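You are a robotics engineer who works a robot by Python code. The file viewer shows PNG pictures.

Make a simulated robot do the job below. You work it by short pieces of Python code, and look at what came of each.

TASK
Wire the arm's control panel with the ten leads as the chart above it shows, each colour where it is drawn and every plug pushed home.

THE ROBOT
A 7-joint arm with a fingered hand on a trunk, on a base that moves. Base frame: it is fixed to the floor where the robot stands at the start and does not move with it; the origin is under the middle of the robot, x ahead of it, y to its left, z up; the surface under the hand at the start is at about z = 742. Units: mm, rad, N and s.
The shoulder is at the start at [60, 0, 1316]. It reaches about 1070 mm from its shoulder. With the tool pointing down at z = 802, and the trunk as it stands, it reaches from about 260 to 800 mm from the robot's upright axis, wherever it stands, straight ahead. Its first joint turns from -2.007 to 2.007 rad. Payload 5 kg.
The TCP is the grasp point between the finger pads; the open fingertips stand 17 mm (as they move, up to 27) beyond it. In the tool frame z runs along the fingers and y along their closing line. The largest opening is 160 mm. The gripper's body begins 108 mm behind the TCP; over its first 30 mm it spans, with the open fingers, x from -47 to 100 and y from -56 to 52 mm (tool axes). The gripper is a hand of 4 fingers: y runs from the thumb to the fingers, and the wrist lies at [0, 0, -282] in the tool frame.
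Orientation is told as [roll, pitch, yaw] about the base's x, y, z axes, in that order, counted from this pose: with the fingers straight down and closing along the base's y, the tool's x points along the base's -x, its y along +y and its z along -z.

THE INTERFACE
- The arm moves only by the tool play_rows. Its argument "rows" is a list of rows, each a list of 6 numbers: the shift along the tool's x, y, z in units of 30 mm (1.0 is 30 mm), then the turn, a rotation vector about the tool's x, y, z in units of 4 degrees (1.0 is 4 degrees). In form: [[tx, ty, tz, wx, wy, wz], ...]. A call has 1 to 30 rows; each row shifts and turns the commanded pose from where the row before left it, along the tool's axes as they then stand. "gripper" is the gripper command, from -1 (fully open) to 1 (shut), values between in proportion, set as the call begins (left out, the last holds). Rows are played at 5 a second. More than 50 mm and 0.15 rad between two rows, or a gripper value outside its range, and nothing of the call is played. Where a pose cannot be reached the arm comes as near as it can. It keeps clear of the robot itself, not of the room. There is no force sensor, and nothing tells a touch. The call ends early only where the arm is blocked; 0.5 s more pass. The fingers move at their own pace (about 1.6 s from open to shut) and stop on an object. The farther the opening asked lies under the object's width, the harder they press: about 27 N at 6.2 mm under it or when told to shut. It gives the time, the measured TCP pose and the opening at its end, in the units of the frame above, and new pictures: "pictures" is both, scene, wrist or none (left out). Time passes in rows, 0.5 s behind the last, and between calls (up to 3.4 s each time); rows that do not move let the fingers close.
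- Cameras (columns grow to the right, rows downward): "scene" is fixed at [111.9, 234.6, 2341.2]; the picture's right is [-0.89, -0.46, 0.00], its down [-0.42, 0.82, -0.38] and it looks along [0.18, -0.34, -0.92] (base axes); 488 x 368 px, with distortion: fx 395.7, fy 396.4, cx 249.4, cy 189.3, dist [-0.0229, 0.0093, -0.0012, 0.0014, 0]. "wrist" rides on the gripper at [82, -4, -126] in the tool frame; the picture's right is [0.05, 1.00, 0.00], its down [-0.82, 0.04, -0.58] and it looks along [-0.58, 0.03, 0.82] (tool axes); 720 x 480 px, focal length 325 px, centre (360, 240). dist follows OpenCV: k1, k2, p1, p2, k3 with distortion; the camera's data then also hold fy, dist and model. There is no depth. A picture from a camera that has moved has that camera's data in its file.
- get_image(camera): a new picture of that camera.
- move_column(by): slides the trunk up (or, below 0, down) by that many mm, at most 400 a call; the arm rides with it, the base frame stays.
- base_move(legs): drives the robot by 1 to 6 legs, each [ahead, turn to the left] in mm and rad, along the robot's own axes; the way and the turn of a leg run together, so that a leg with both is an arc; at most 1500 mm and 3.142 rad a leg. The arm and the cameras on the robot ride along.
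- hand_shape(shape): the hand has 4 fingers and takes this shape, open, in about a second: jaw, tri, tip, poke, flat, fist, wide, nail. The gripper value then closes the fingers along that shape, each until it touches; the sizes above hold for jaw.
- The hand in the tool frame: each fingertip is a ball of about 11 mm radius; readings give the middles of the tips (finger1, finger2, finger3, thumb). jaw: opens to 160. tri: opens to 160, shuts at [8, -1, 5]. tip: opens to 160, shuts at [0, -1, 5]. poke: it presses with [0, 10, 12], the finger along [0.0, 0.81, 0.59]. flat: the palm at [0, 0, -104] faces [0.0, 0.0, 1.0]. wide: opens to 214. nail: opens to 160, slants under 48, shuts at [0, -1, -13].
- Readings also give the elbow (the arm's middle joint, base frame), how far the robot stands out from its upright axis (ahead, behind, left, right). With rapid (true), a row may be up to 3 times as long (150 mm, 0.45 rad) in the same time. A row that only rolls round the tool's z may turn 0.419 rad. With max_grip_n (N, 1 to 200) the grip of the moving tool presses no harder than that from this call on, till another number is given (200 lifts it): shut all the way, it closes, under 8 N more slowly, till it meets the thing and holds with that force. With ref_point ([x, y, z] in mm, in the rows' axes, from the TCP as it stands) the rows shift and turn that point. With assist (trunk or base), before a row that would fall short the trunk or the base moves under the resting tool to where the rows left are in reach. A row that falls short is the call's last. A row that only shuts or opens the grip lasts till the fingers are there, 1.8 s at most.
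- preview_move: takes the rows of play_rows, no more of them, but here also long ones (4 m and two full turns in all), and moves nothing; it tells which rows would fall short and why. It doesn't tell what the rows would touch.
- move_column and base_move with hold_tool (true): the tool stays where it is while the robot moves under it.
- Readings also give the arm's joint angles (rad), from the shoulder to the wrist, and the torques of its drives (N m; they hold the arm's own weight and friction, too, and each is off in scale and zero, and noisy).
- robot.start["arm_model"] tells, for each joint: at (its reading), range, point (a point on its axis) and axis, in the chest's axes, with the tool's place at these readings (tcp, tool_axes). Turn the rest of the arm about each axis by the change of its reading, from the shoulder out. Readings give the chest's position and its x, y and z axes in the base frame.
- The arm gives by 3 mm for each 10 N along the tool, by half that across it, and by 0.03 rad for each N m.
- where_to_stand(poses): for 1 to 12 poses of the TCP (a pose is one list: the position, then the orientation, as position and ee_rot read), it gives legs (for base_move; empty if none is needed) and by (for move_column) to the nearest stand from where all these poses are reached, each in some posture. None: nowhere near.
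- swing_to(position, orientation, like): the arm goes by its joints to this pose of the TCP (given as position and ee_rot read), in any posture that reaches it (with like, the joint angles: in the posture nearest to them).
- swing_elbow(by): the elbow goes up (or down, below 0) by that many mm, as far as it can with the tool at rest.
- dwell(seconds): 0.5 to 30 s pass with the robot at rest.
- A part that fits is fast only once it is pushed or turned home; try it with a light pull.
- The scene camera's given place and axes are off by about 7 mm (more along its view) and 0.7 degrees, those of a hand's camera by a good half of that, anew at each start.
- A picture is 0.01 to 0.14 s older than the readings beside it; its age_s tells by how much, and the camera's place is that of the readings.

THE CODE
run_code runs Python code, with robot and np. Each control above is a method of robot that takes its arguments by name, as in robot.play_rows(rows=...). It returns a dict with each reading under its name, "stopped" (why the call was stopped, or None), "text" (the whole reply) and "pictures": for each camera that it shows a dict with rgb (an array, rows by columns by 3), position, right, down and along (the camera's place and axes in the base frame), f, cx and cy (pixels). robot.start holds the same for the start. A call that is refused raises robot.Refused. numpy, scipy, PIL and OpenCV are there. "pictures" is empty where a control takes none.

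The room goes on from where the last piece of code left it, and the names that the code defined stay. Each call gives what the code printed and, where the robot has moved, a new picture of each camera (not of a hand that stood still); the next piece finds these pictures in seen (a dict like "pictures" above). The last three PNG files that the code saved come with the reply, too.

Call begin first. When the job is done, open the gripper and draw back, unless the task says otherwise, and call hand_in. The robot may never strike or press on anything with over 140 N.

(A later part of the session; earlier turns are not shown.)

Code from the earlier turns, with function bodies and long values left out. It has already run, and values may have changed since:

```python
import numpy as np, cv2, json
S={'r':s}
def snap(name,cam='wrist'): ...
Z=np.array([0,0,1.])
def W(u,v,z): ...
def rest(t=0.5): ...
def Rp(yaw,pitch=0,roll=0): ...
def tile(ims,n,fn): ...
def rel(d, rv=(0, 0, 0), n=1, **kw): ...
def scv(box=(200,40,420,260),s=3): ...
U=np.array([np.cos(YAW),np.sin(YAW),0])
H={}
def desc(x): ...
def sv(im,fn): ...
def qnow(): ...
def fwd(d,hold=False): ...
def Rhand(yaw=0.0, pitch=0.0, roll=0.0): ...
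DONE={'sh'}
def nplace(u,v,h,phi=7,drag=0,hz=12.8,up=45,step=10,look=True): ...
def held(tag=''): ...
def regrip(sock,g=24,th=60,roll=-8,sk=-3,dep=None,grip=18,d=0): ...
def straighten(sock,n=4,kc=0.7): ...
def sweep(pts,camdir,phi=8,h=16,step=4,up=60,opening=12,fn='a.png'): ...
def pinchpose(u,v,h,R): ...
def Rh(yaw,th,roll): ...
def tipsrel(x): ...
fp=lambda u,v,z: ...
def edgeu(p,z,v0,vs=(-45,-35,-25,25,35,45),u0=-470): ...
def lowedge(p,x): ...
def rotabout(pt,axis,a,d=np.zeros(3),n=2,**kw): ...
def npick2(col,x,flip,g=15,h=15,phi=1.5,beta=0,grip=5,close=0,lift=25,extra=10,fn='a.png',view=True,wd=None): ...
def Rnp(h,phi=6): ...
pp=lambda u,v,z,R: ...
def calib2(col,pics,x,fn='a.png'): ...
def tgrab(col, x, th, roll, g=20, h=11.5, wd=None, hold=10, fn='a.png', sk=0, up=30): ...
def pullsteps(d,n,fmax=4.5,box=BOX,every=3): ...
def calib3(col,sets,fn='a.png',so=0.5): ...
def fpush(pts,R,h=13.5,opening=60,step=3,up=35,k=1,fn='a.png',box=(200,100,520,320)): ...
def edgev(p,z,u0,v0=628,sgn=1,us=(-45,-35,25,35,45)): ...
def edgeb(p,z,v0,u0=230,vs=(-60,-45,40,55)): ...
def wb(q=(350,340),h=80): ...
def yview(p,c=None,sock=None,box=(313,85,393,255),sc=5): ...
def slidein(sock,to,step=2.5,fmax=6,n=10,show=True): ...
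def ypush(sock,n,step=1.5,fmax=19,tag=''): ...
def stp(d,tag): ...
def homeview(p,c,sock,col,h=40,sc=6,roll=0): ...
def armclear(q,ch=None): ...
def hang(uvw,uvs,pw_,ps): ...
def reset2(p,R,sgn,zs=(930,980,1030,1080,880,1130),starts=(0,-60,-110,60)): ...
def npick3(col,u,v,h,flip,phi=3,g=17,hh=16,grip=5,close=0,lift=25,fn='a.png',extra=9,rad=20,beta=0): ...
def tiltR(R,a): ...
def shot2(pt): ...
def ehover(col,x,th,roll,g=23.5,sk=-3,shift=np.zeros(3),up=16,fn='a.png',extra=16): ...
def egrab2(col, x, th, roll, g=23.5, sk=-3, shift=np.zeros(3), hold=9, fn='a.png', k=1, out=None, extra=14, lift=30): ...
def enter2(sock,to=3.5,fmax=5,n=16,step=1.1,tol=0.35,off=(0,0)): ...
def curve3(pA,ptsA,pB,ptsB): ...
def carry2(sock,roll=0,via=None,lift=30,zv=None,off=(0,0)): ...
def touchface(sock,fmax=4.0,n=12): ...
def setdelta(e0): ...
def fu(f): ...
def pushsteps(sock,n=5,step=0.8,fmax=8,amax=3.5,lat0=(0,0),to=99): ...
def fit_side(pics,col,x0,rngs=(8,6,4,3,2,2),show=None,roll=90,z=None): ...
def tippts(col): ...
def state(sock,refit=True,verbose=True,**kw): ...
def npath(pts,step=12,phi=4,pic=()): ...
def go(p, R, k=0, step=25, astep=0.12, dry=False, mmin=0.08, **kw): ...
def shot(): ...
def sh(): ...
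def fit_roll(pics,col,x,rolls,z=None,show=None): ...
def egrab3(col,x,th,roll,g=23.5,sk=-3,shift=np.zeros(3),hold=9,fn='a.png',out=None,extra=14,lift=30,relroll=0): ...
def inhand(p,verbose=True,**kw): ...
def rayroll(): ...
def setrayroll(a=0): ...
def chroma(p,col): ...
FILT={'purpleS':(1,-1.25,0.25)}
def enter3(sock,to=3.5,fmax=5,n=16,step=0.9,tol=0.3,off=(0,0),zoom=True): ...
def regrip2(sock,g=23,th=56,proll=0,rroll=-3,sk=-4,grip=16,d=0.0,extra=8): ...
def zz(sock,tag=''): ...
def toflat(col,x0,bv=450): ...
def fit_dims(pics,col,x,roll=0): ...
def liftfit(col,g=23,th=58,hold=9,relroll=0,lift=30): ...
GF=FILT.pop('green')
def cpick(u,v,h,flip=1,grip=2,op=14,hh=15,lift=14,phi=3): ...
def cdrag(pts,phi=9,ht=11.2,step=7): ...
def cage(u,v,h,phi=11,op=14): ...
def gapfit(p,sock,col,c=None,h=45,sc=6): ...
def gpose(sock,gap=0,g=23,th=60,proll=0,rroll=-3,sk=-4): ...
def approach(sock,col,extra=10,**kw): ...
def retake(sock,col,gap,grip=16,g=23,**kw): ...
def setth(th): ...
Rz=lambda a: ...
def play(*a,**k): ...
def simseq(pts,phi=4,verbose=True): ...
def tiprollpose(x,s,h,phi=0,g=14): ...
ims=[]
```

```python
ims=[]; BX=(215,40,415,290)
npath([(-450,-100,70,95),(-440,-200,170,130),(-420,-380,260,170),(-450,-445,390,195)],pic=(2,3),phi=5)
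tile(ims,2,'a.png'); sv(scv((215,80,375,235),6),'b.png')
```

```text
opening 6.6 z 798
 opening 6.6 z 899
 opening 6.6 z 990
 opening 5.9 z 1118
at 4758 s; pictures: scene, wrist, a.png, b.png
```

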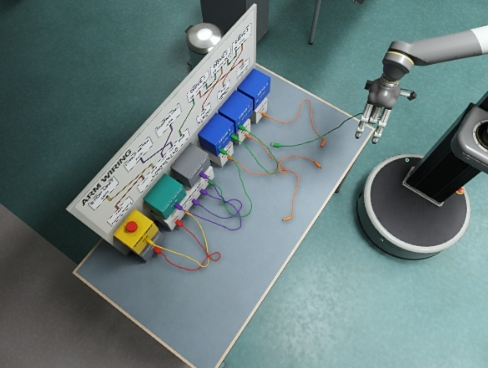

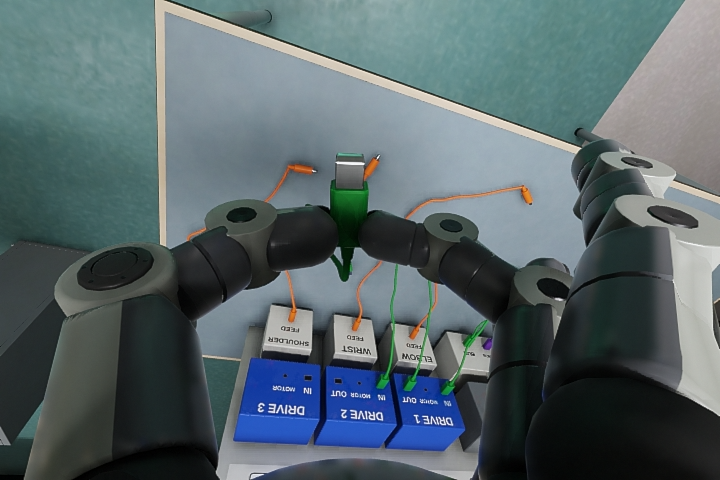

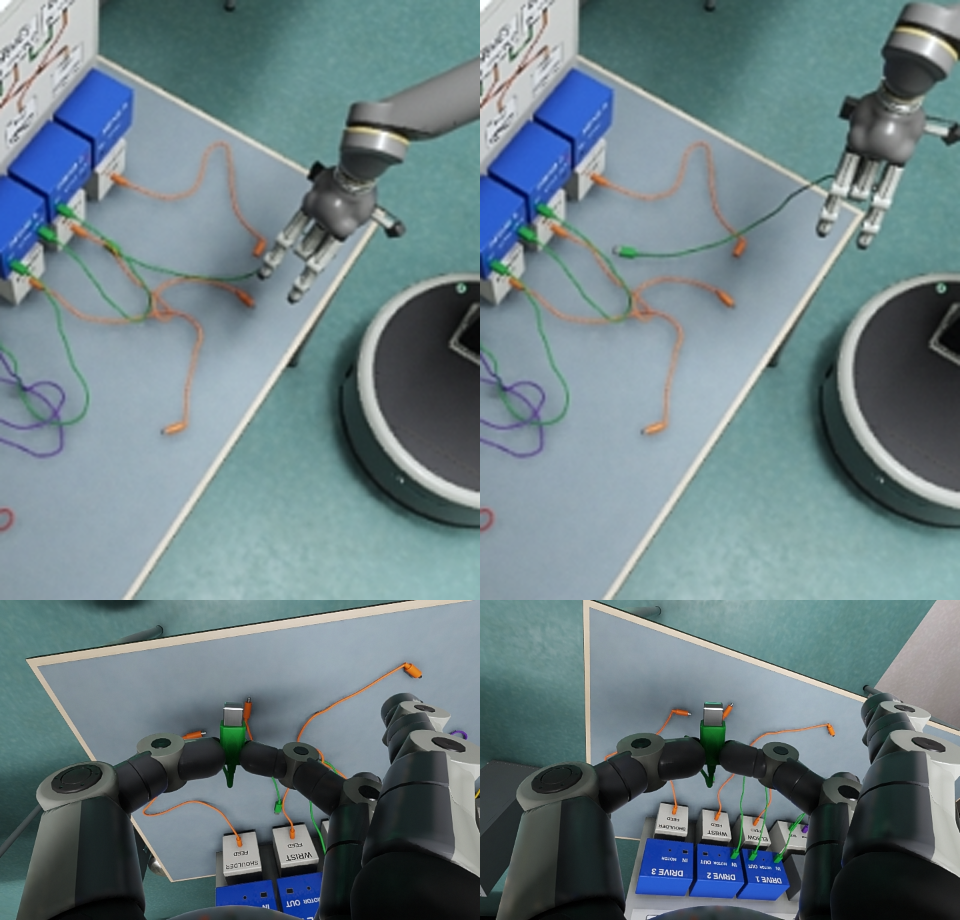

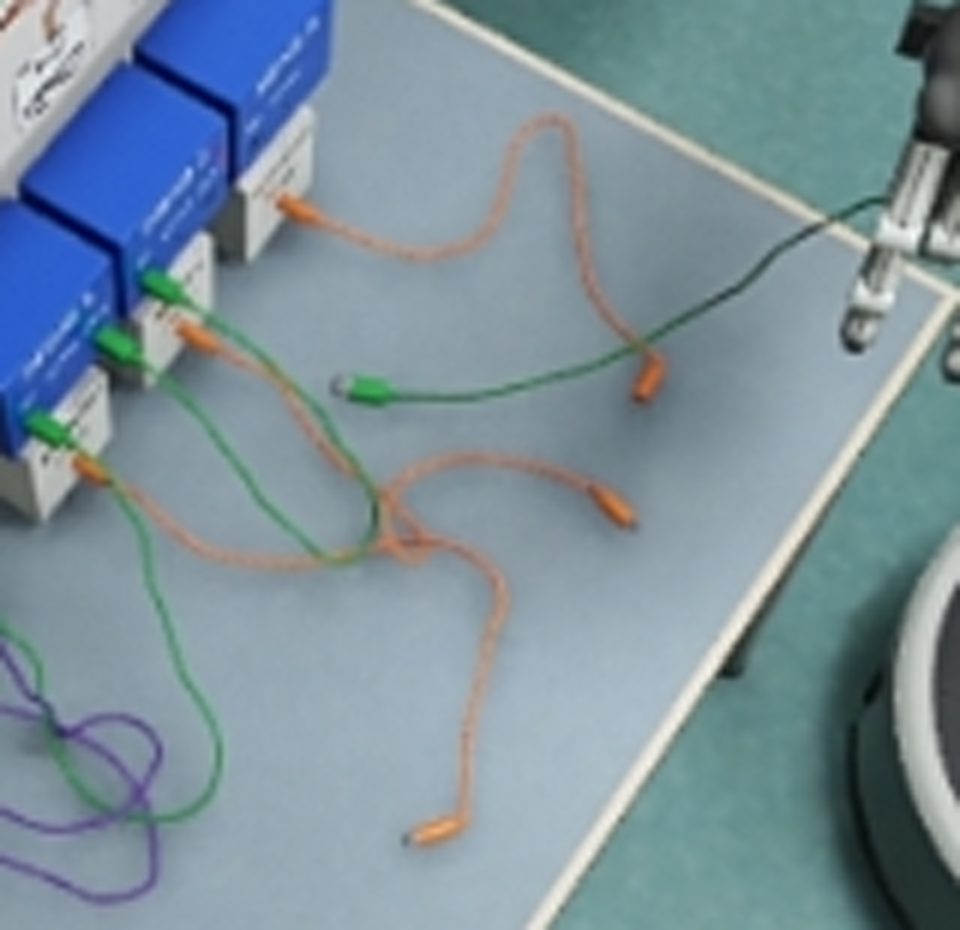

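```python
ims=[]; BX=(230,20,450,295)
npath([(-500,-470,450,198),(-545,-490,490,200)],pic=(0,1),phi=5)
tile(ims,2,'a.png'); sv(scv((215,80,375,235),6),'b.png')
```

```text
opening 5.9 z 1177
 opening 5.9 z 1219
at 4763 s; pictures: scene, wrist, a.png, b.png
```

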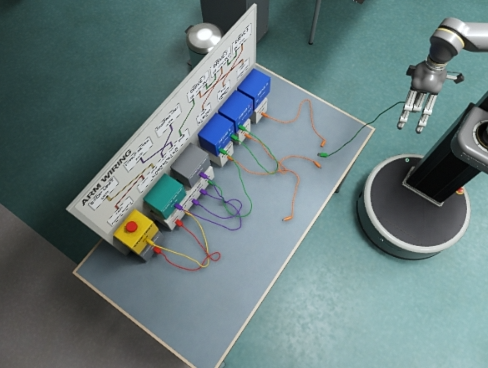

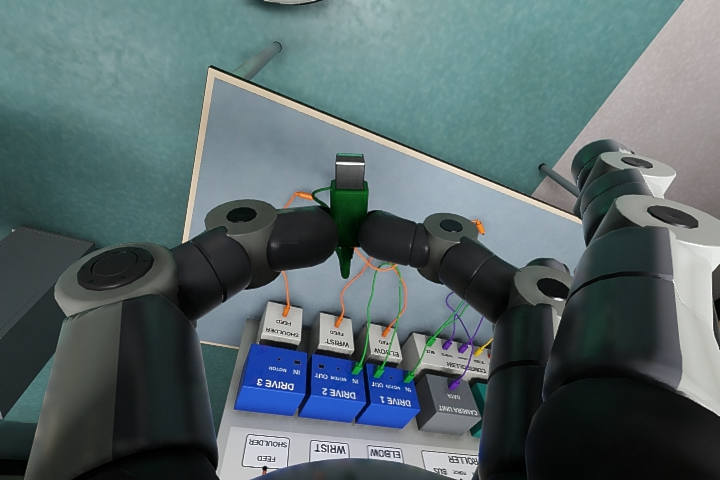

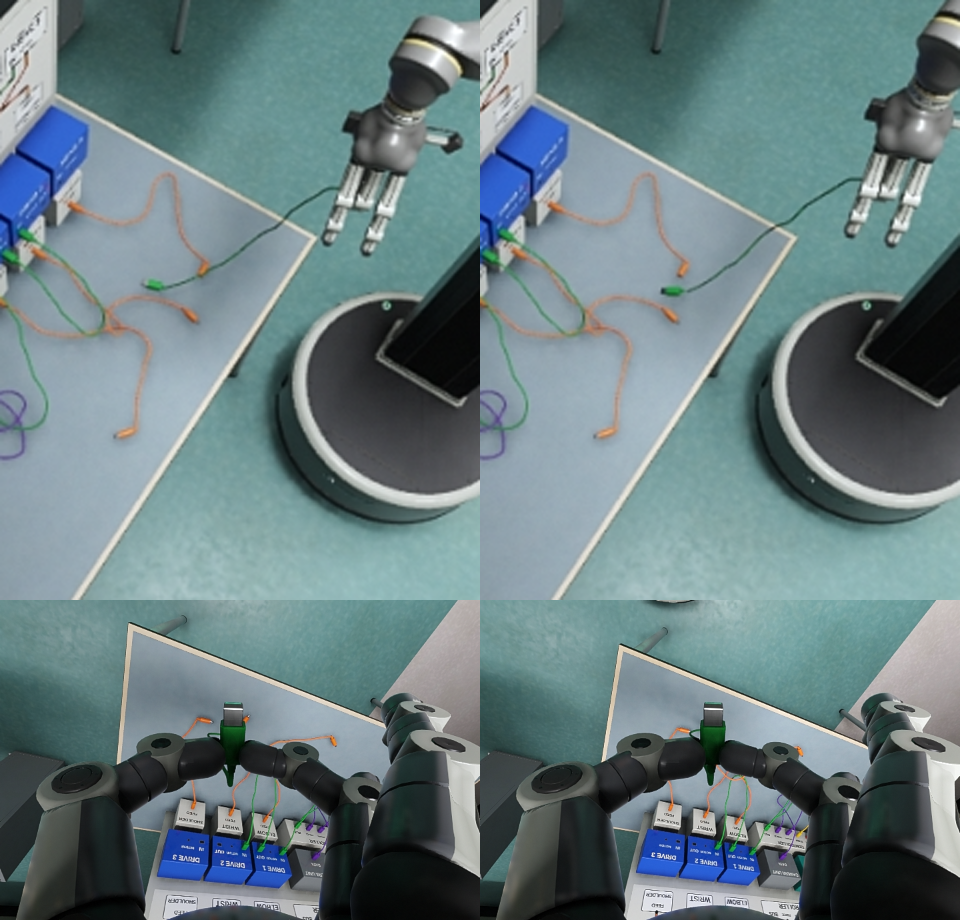

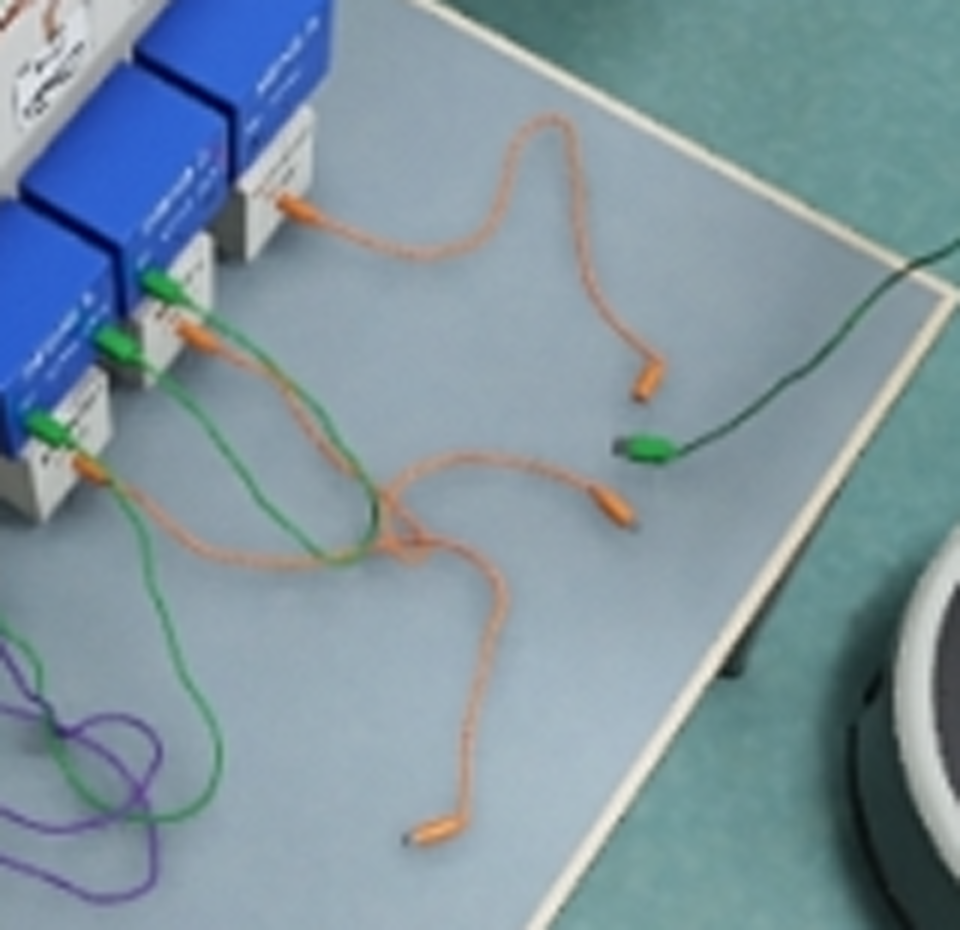

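```python
ims=[]; BX=(215,60,405,297)
npath([(-470,-380,470,170),(-445,-230,410,130)],pic=(1,),phi=5)
fwd(260,hold=True); print(held(),qnow().round(2))
npath([(-440,-80,280,105),(-445,0,130,95),(-454,25,45,90)],pic=(1,2),phi=6)
tile(ims,3,'a.png'); sv(scv((215,100,365,260),6),'b.png')
```

```text
opening 5.9 z 1201
 opening 5.2 z 1137
base [-856.5 -471.5] 89.2 None []
 opening 5.1 z 1137
True [ 1.36  0.04  0.2   1.95 -0.34  1.28 -0.66]
 opening 5.1 z 1008
 opening 5.1 z 858
 opening 5.1 z 775
at 4785 s; pictures: scene, wrist, a.png, b.png
```

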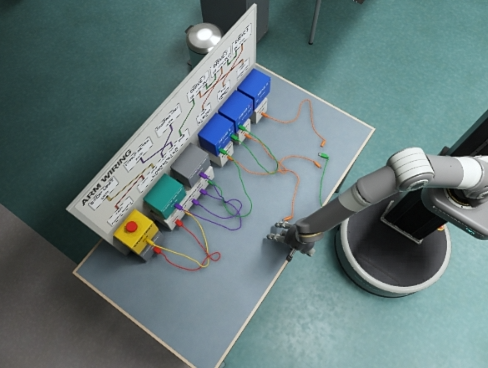

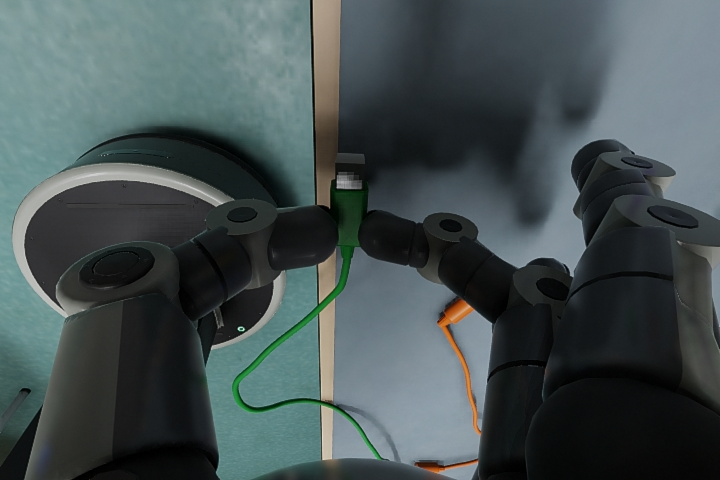

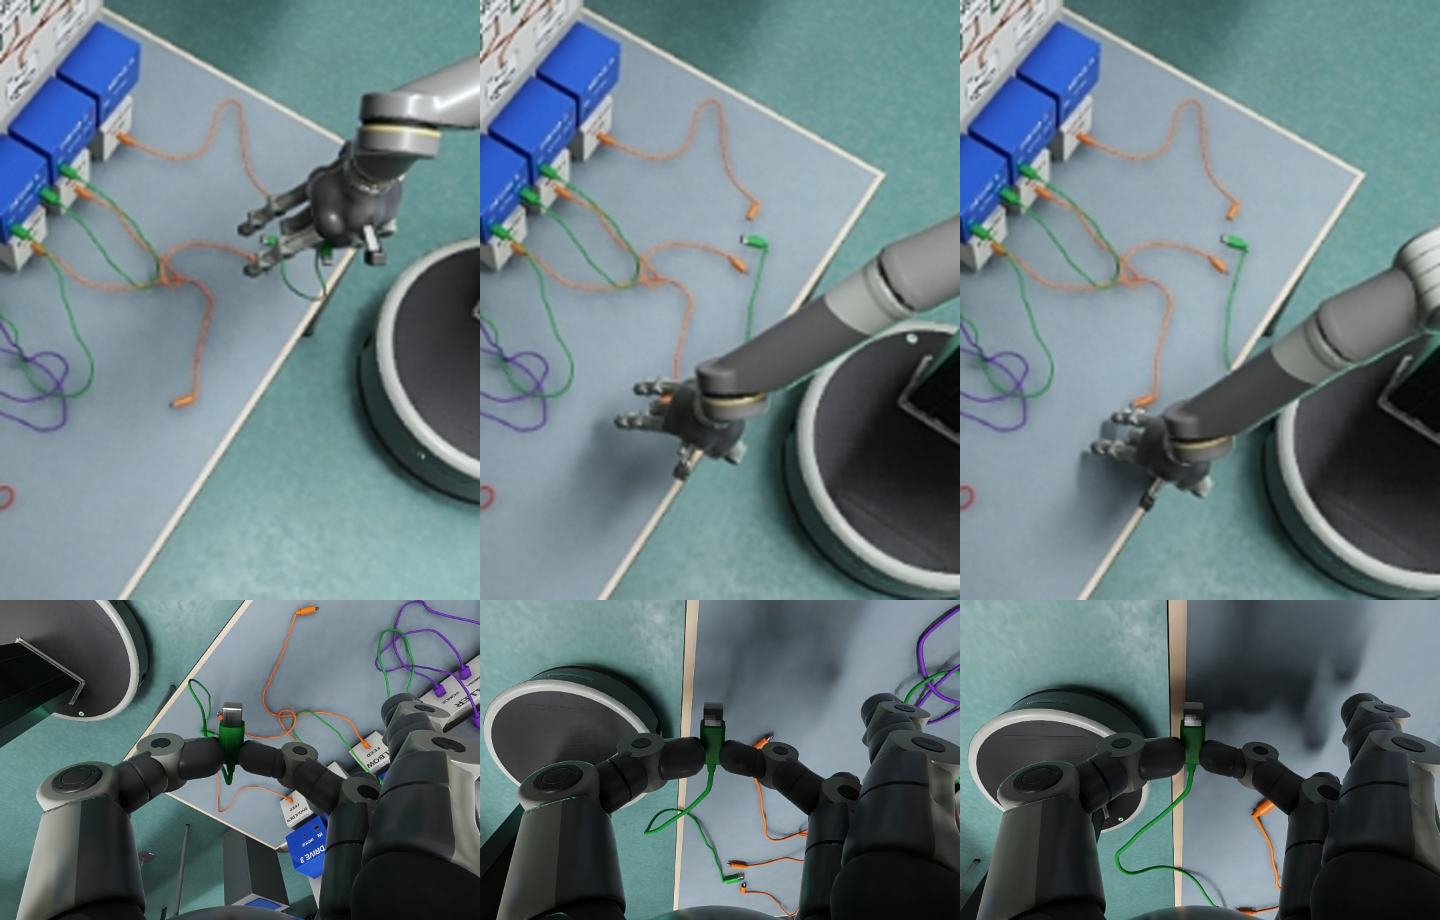

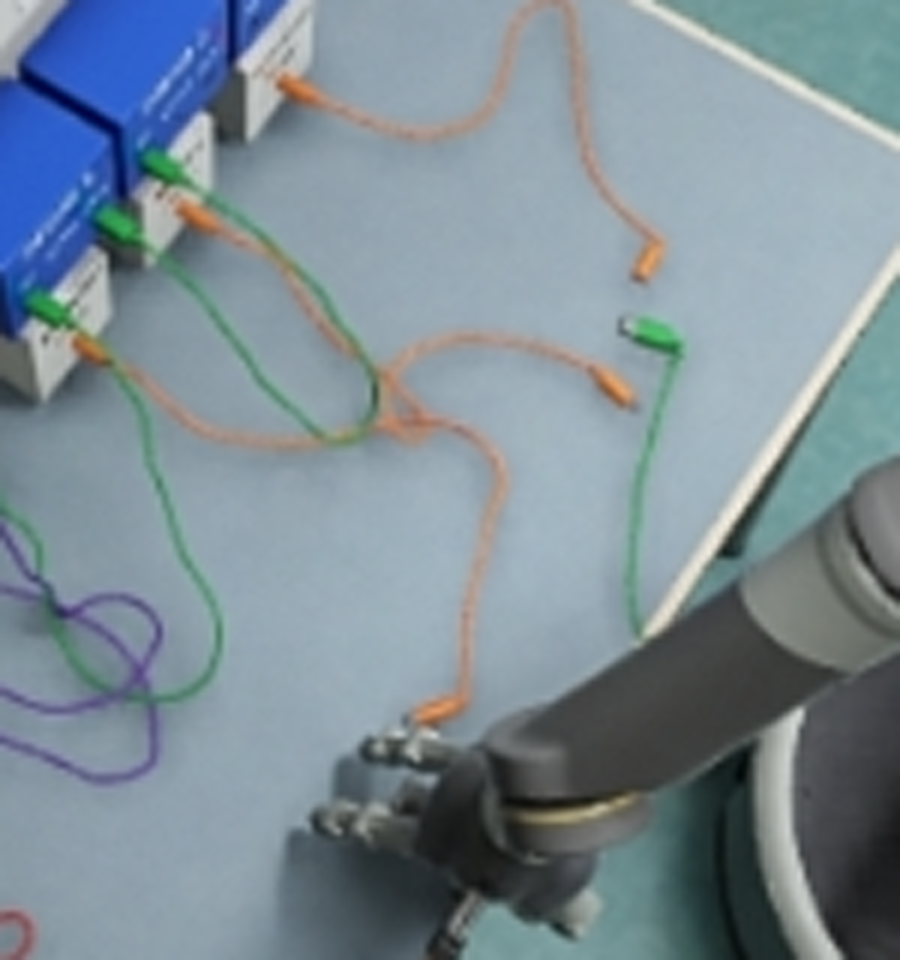

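```python
ims=[]; BX=(215,80,405,317)
npath([(-410,50,170,90),(-385,95,120,88),(-405,120,45,90),(-450,120,28,96)],pic=(1,2,3),phi=6)
tile(ims,3,'a.png')
```

```text
opening 5.1 z 899
 opening 5.1 z 849
 opening 5.1 z 773
 opening 5.1 z 758
at 4793 s; pictures: scene, wrist, a.png
```

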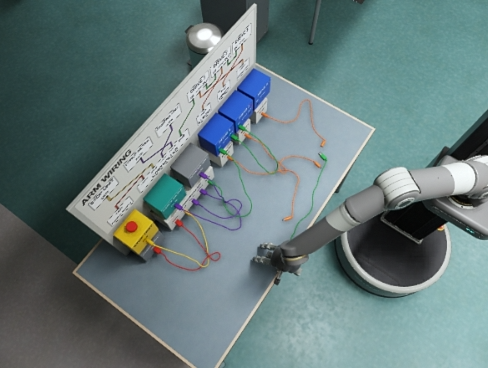

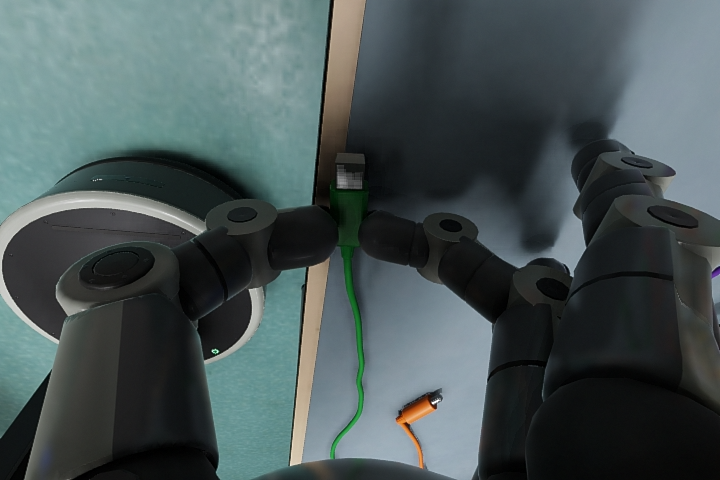

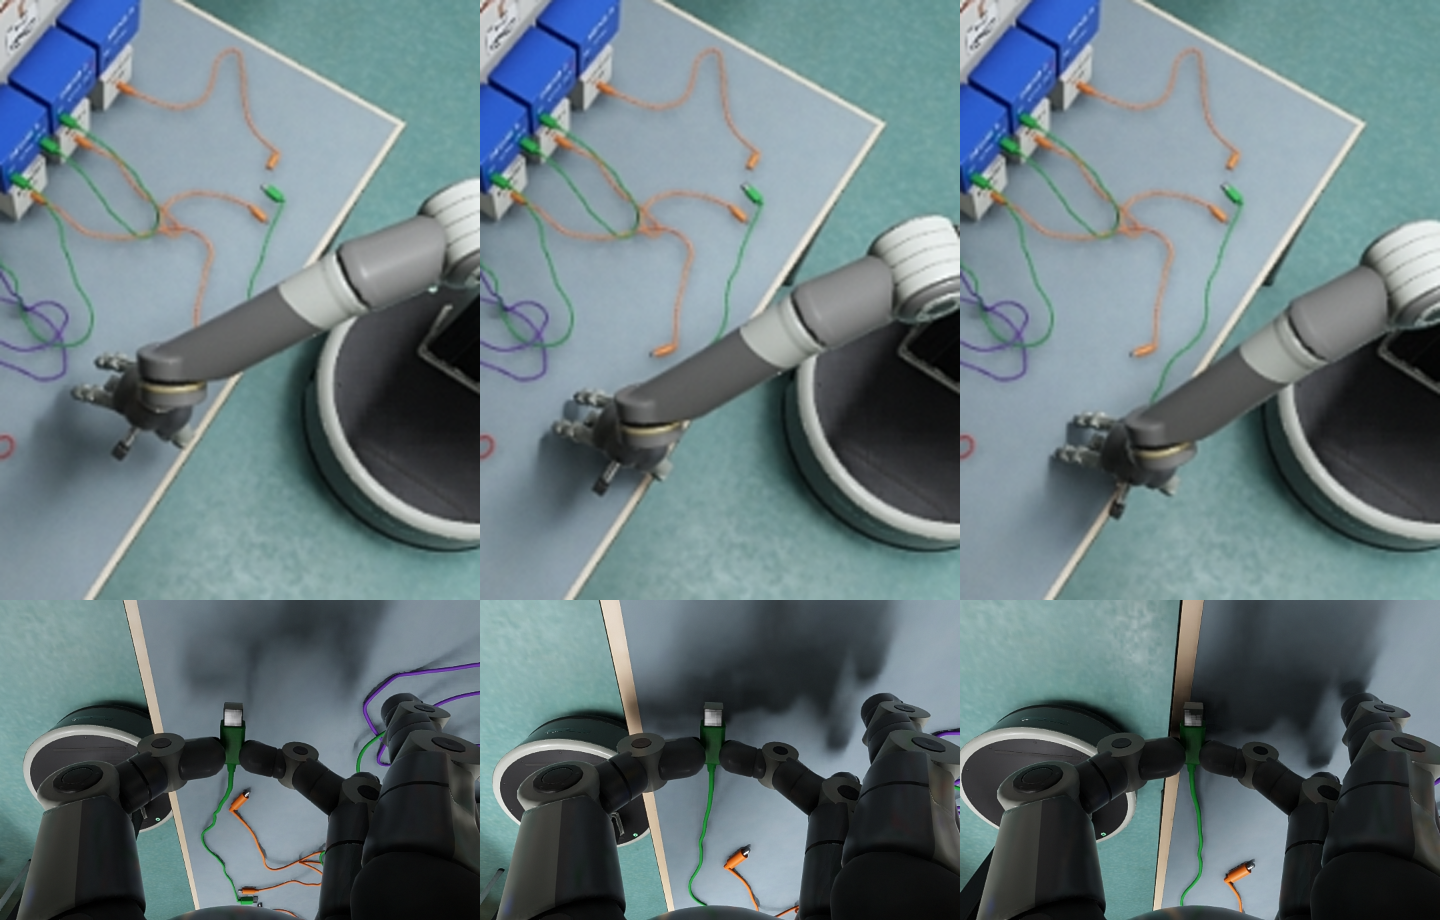

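```python
x=nplace(-459.5,122,94,phi=7,hz=17); print(desc(x))
```

```text
tips [17.9 20.3 17.4 18.3] [ 0.7 -0.1  2. ]
plug green P [-468.14  136.4   748.2 ] yaw 106.7 pitch,roll [-0.01 -0.  ] bias -0.4 n 73 med 0.12
(-468.1,136.4) h106.7
at 4799 s; pictures: scene, wrist, b.png
```

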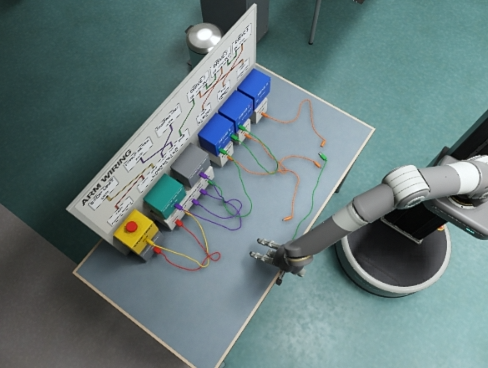

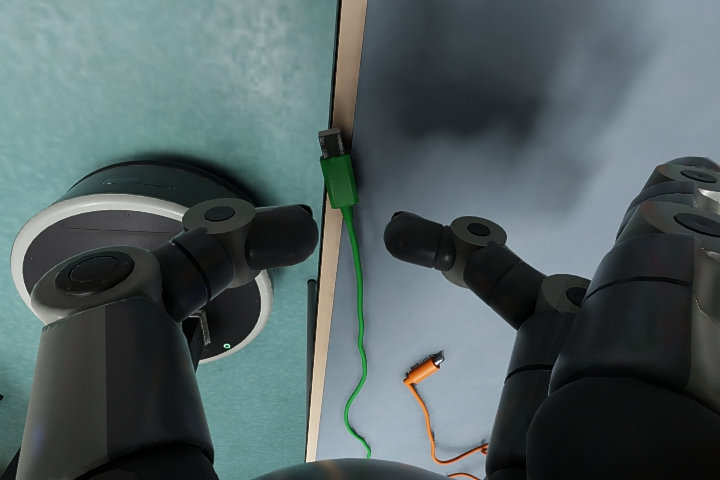

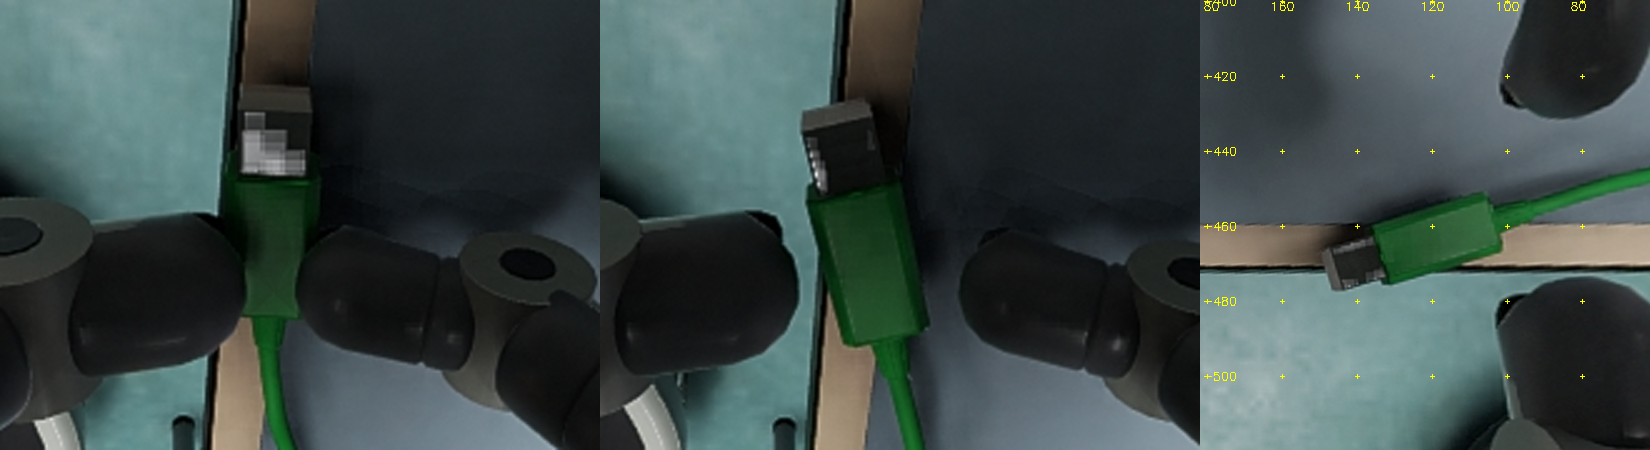

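```python
x,de=toflat('green',x)
```

```text
base [-855.07 -315.06] 89.1 None []
swung 930 (np.float64(137.0), array([-462.,  110.,  904.]), array([-282.,  280.,  930.]))
pos [145.1, -112.4, 930.4] rot [0.439, 0.973, -1.093] open 160.0 q [1.288, 0.658, 0.016, 2.155, -1.269, -1.171, 1.995] t 4807.1
plug green P [-467.13  136.9   748.2 ] yaw 109.9 pitch,roll [-0.02  0.  ] bias -0.78 n 64 med 0.21
plug green P [-467.5   135.39  748.2 ] yaw 110.5 pitch,roll [-0.05  0.02] bias -0.68 n 82 med 0.19
edge [-468.5 -468.4 -468.4 -468.4 -468.4] axis at pinch [-459.3  113.4  748.2] from edge 9.1
at 4814 s; pictures: scene, wrist, a.png
```

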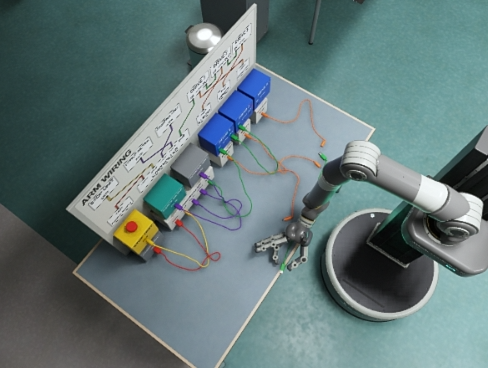

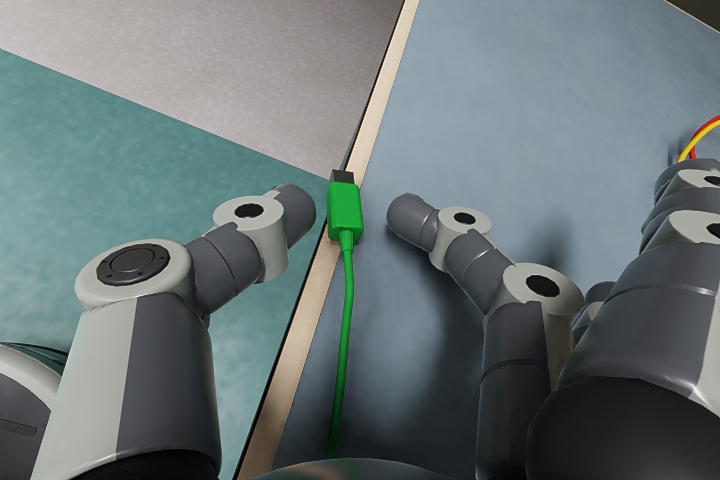

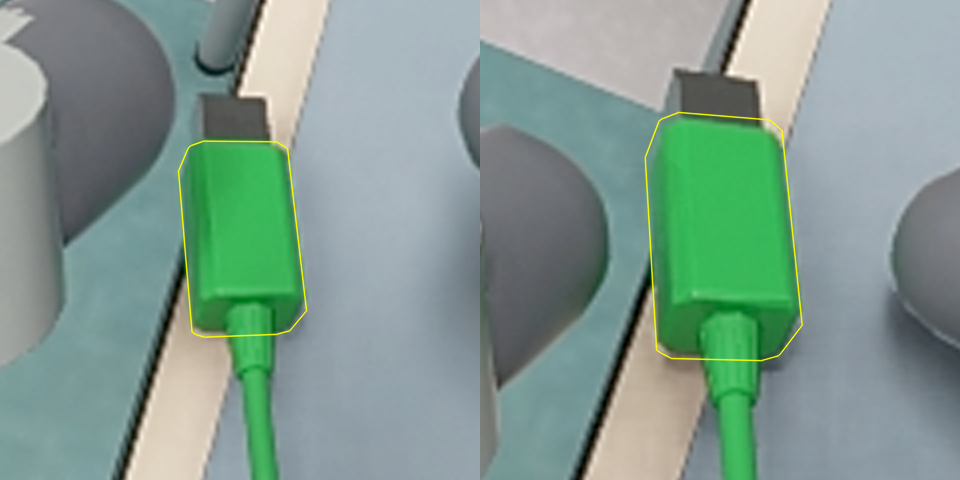

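```python
x[:3]+=Rp(x[3])[:,0]; x[3]-=np.radians(2.5)
try: egrab2('green',x,58,-12,g=25,sk=-2,shift=-U*max(0,de-6.5),extra=14,hold=9)
except RuntimeError as e: print(e)
```

```text
tips [70.1 14.  21.   1.3] [-0.3 -0.4 -0.1] drop 1.7
10.9 [-0.3, 20.3, 7.3] [0.0, -15.5, 4.1] [12.4  5.6] [1.7 0.  1.9]
bad pinch
at 4823 s; pictures: scene, wrist, a.png
```

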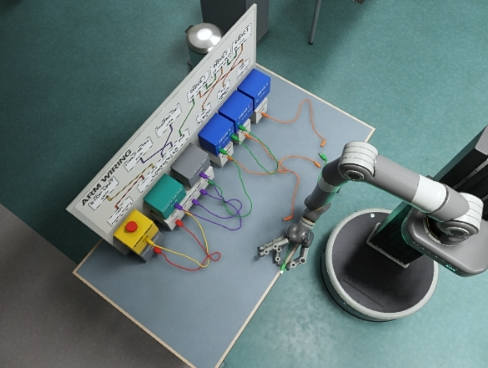

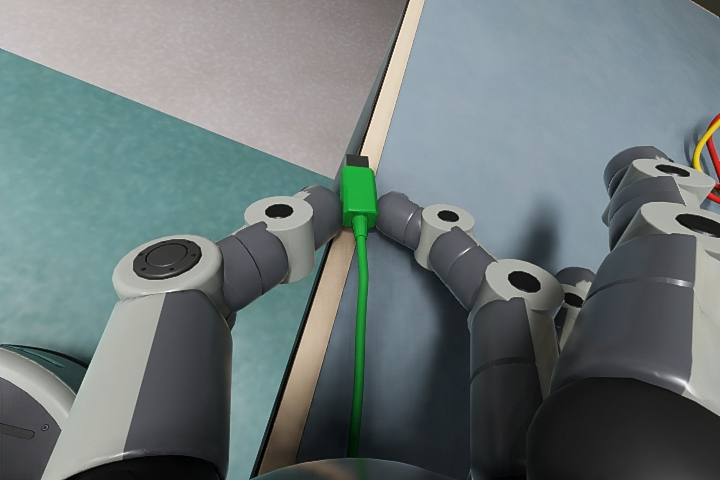

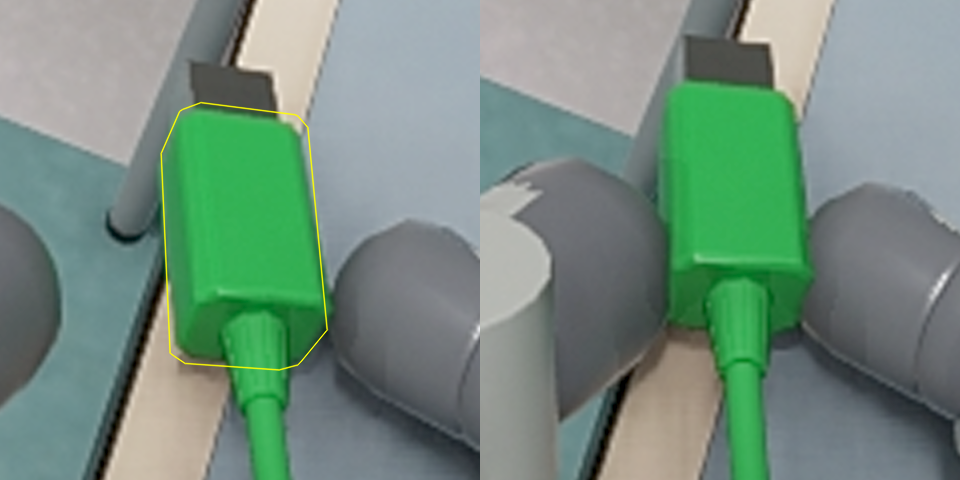

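```python
liftfit('green',g=24)
```

```text
9.9 [[29.5, 107.9, -2.9], [0.6, 18.7, 7.3], [-30.3, 111.6, -3.7], [-0.3, -15.5, 3.2]]
9.9 [[30.7, 105.2, -0.8], [0.6, 18.7, 7.3], [-29.8, 109.0, -2.5], [-0.3, -15.5, 3.2]]
[(0.22, np.float64(24.6)), (0.24, np.float64(24.6)), (0.24, np.float64(24.9)), (0.24, np.float64(24.9))]
   in hand: g 25.0 d 1.5 th 66.9 skew -4.0 y 1.0 [131, 81, -0.49, 0.21]
at 4825 s; pictures: scene, wrist, a.png
```

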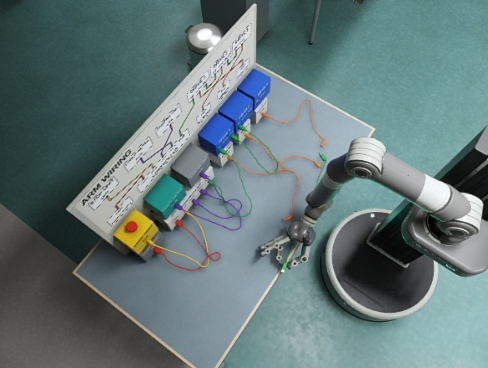

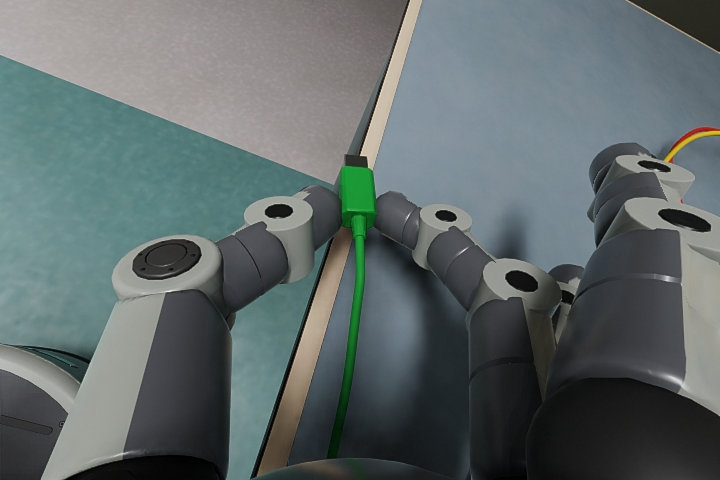

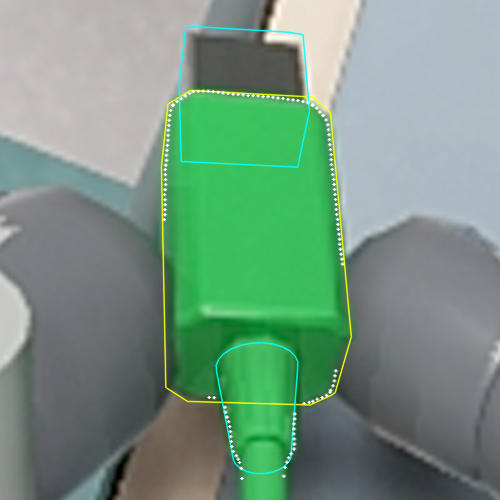

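```python
rel(Z*50+U*25,n=6)
go(W(-385,70,910),Rhand(yaw=65),step=15,astep=0.08); rest(); p=snap('h1'); i1=inhand(p)
fwd(-130,hold=True)
go(W(-320,-80,1000),Rhand(yaw=35),step=15,astep=0.08)
fwd(-145,hold=True); rest(); p=snap('h1'); i2=inhand(p)
tile([i1,i2],2,'a.png'); print(qnow().round(2),S['r']['opening'])
```

```text
in hand: g 25.2 d 1.4 th 66.8 skew -4.1 y 1.1 [131, 81, -0.5, 0.2]
base [-856.35 -438.29] 89.0 None []
base [-858.12 -586.7 ] 89.3 None []
   in hand: g 25.2 d 1.0 th 66.4 skew -3.9 y 1.2 [123, 75, -0.41, 0.22]
[ 0.99  0.6   0.25  2.13  0.67 -0.95  1.43] 9.8
at 4840 s; pictures: scene, wrist, a.png
```

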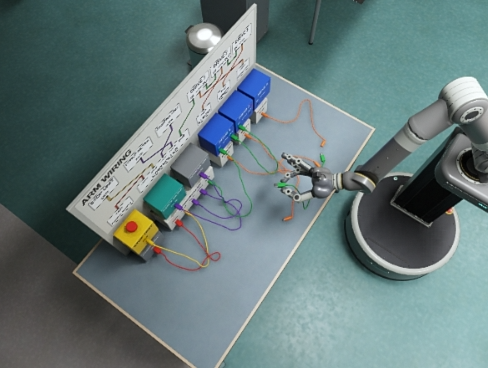

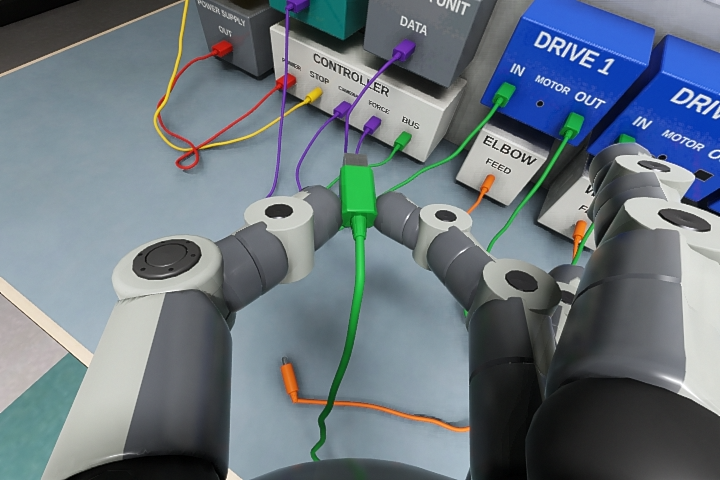

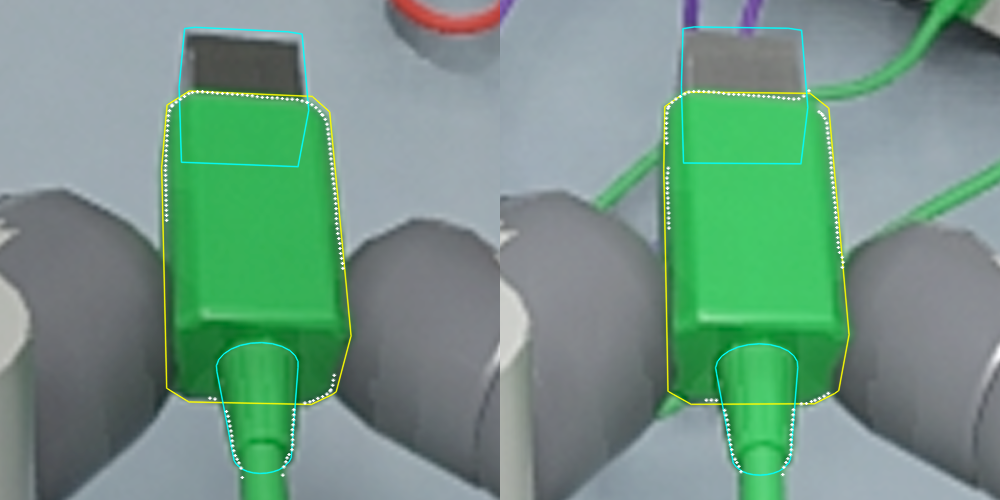

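```python
FILT['green']=GF
sock='d2o'
go(W(-300,-220,1000),Rhand(yaw=15),step=15,astep=0.08)
im=carry2(sock,via=[],zv=960,off=(0,9),lift=5); sv(im,'a.png'); print(qnow().round(2))
```

```text
in hand: g 25.2 d 1.1 th 66.6 skew -3.7 y 1.1 [129, 81, -0.32, 0.16]
pos [484.3, -583.9, 923.8] rot [0.047, 1.162, 2.988] open 9.8 q [1.178, 0.953, 0.038, 1.616, 0.948, -0.815, 1.328] t 4850.5
tip [-23.53  -1.65   9.74] roll,up,left [ 0.6 -0.6 -0.4] idle -49.2 k 65 | g 24.8 d 0.4 th 67.1 skew -3.4 y 1.2 [126, 82, -0.03, 0.28]
tip [-4.47  0.06  8.86] roll,up,left [ 2.3 -0.1  0.3] idle -30.5 k 59 | g 25.0 d 0.9 th 66.6 skew -4.1 y 1.1 [127, 82, -0.18, 0.16]
tip [-4.94 -0.21  9.02] roll,up,left [-0.2 -0.2 -0.2] idle -31.5 k 59 | g 24.9 d 0.7 th 67.0 skew -4.0 y 1.0 [128, 82, -0.15, 0.15]
[ 1.15  0.99  0.01  1.54  1.   -0.78  1.24]
at 4852 s; pictures: scene, wrist, a.png
```

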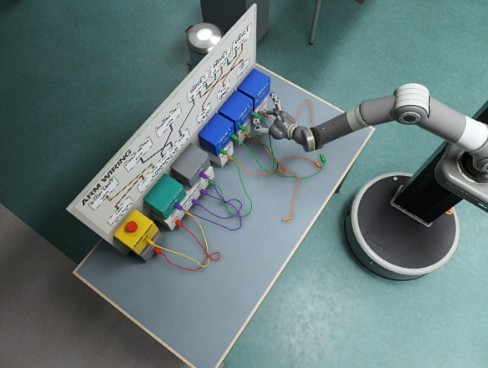

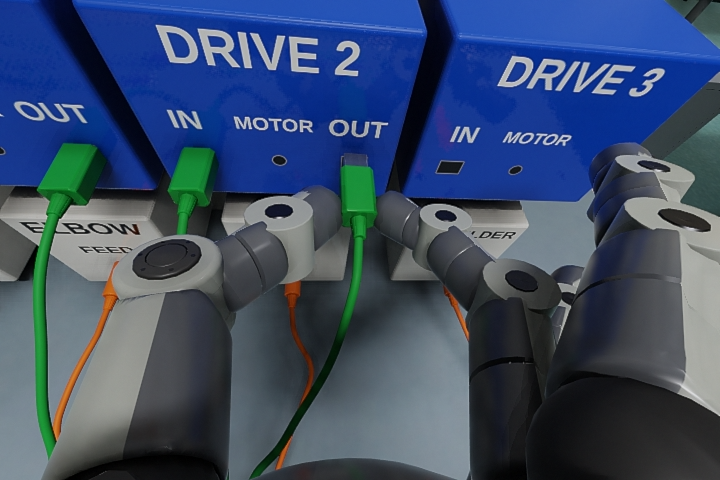

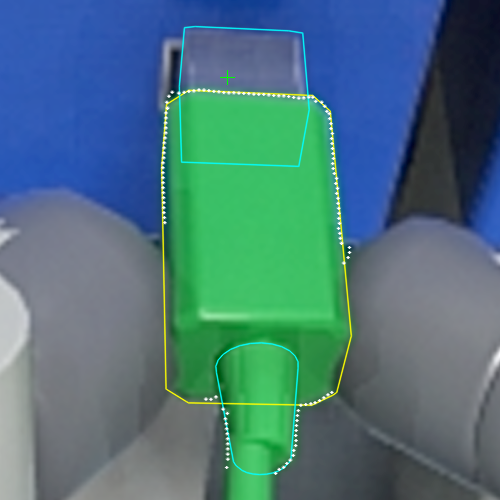

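```python
H['kw']=dict(sa=(0.06,0.004,0.1))
sv(touchface(sock,fmax=3),'a.png')
```

```text
dep 5.7 e [-3.   0.4  9.5] ang [ 0.3 -0.2 -0.2] idle -30 F [ 1.9  0.6 -0.8] | g 24.9 d 0.7 th 67.0 skew -4.1 y 1.1 [127, 8 0.13
 dep 5.6 e [-3.   0.2  9.4] ang [ 0.  -0.1 -0.2] idle -30 F [0.1 0.1 0.1] | g 24.8 d 0.6 th 66.9 skew -4.1 y 1.1 [128, 8 0.16
 dep 6.9 e [-1.2  0.2  8.9] ang [ 0.1 -0.1 -0.2] idle -28 F [ 2.   0.6 -1.2] | g 24.7 d 0.5 th 66.9 skew -4.1 y 1.1 [128, 8 0.15
 dep 7.0 e [-1.3  0.1  9.1] ang [-0.1 -0.1 -0.2] idle -28 F [ 2.3  0.5 -2.3] | g 24.7 d 0.5 th 66.9 skew -4.1 y 1.1 [128, 8 0.16
 dep 7.4 e [-1.1  0.2  9.3] ang [-0.  -0.1 -0.8] idle -28 F [-0.4 -0.1 -1.2] | g 24.3 d 0.3 th 66.9 skew -3.5 y 1.2 [134, 8 0.19
 dep 7.5 e [-0.6  0.2  8.9] ang [-0.4 -0.1 -0.3] idle -23 F [-2.3 -0.2 -0.6] | g 24.0 d 0.5 th 66.9 skew -4.0 y 1.4 [129, 8 0.23
 dep 7.3 e [-0.2  0.3  8.2] ang [-0.5 -0.1 -0.4] idle -20 F [-2.6  0.1 -1.8] | g 23.4 d 0.6 th 66.8 skew -4.0 y 1.5 [125, 8 0.24
 dep 7.6 e [-0.1  0.4  8.5] ang [-0.2 -0.1 -0.1] idle -21 F [-4.8  0.2 -1.7] | g 23.5 d 0.9 th 66.8 skew -4.2 y 1.5 [124, 7 0.25
at 4857 s; pictures: scene, wrist, a.png
```

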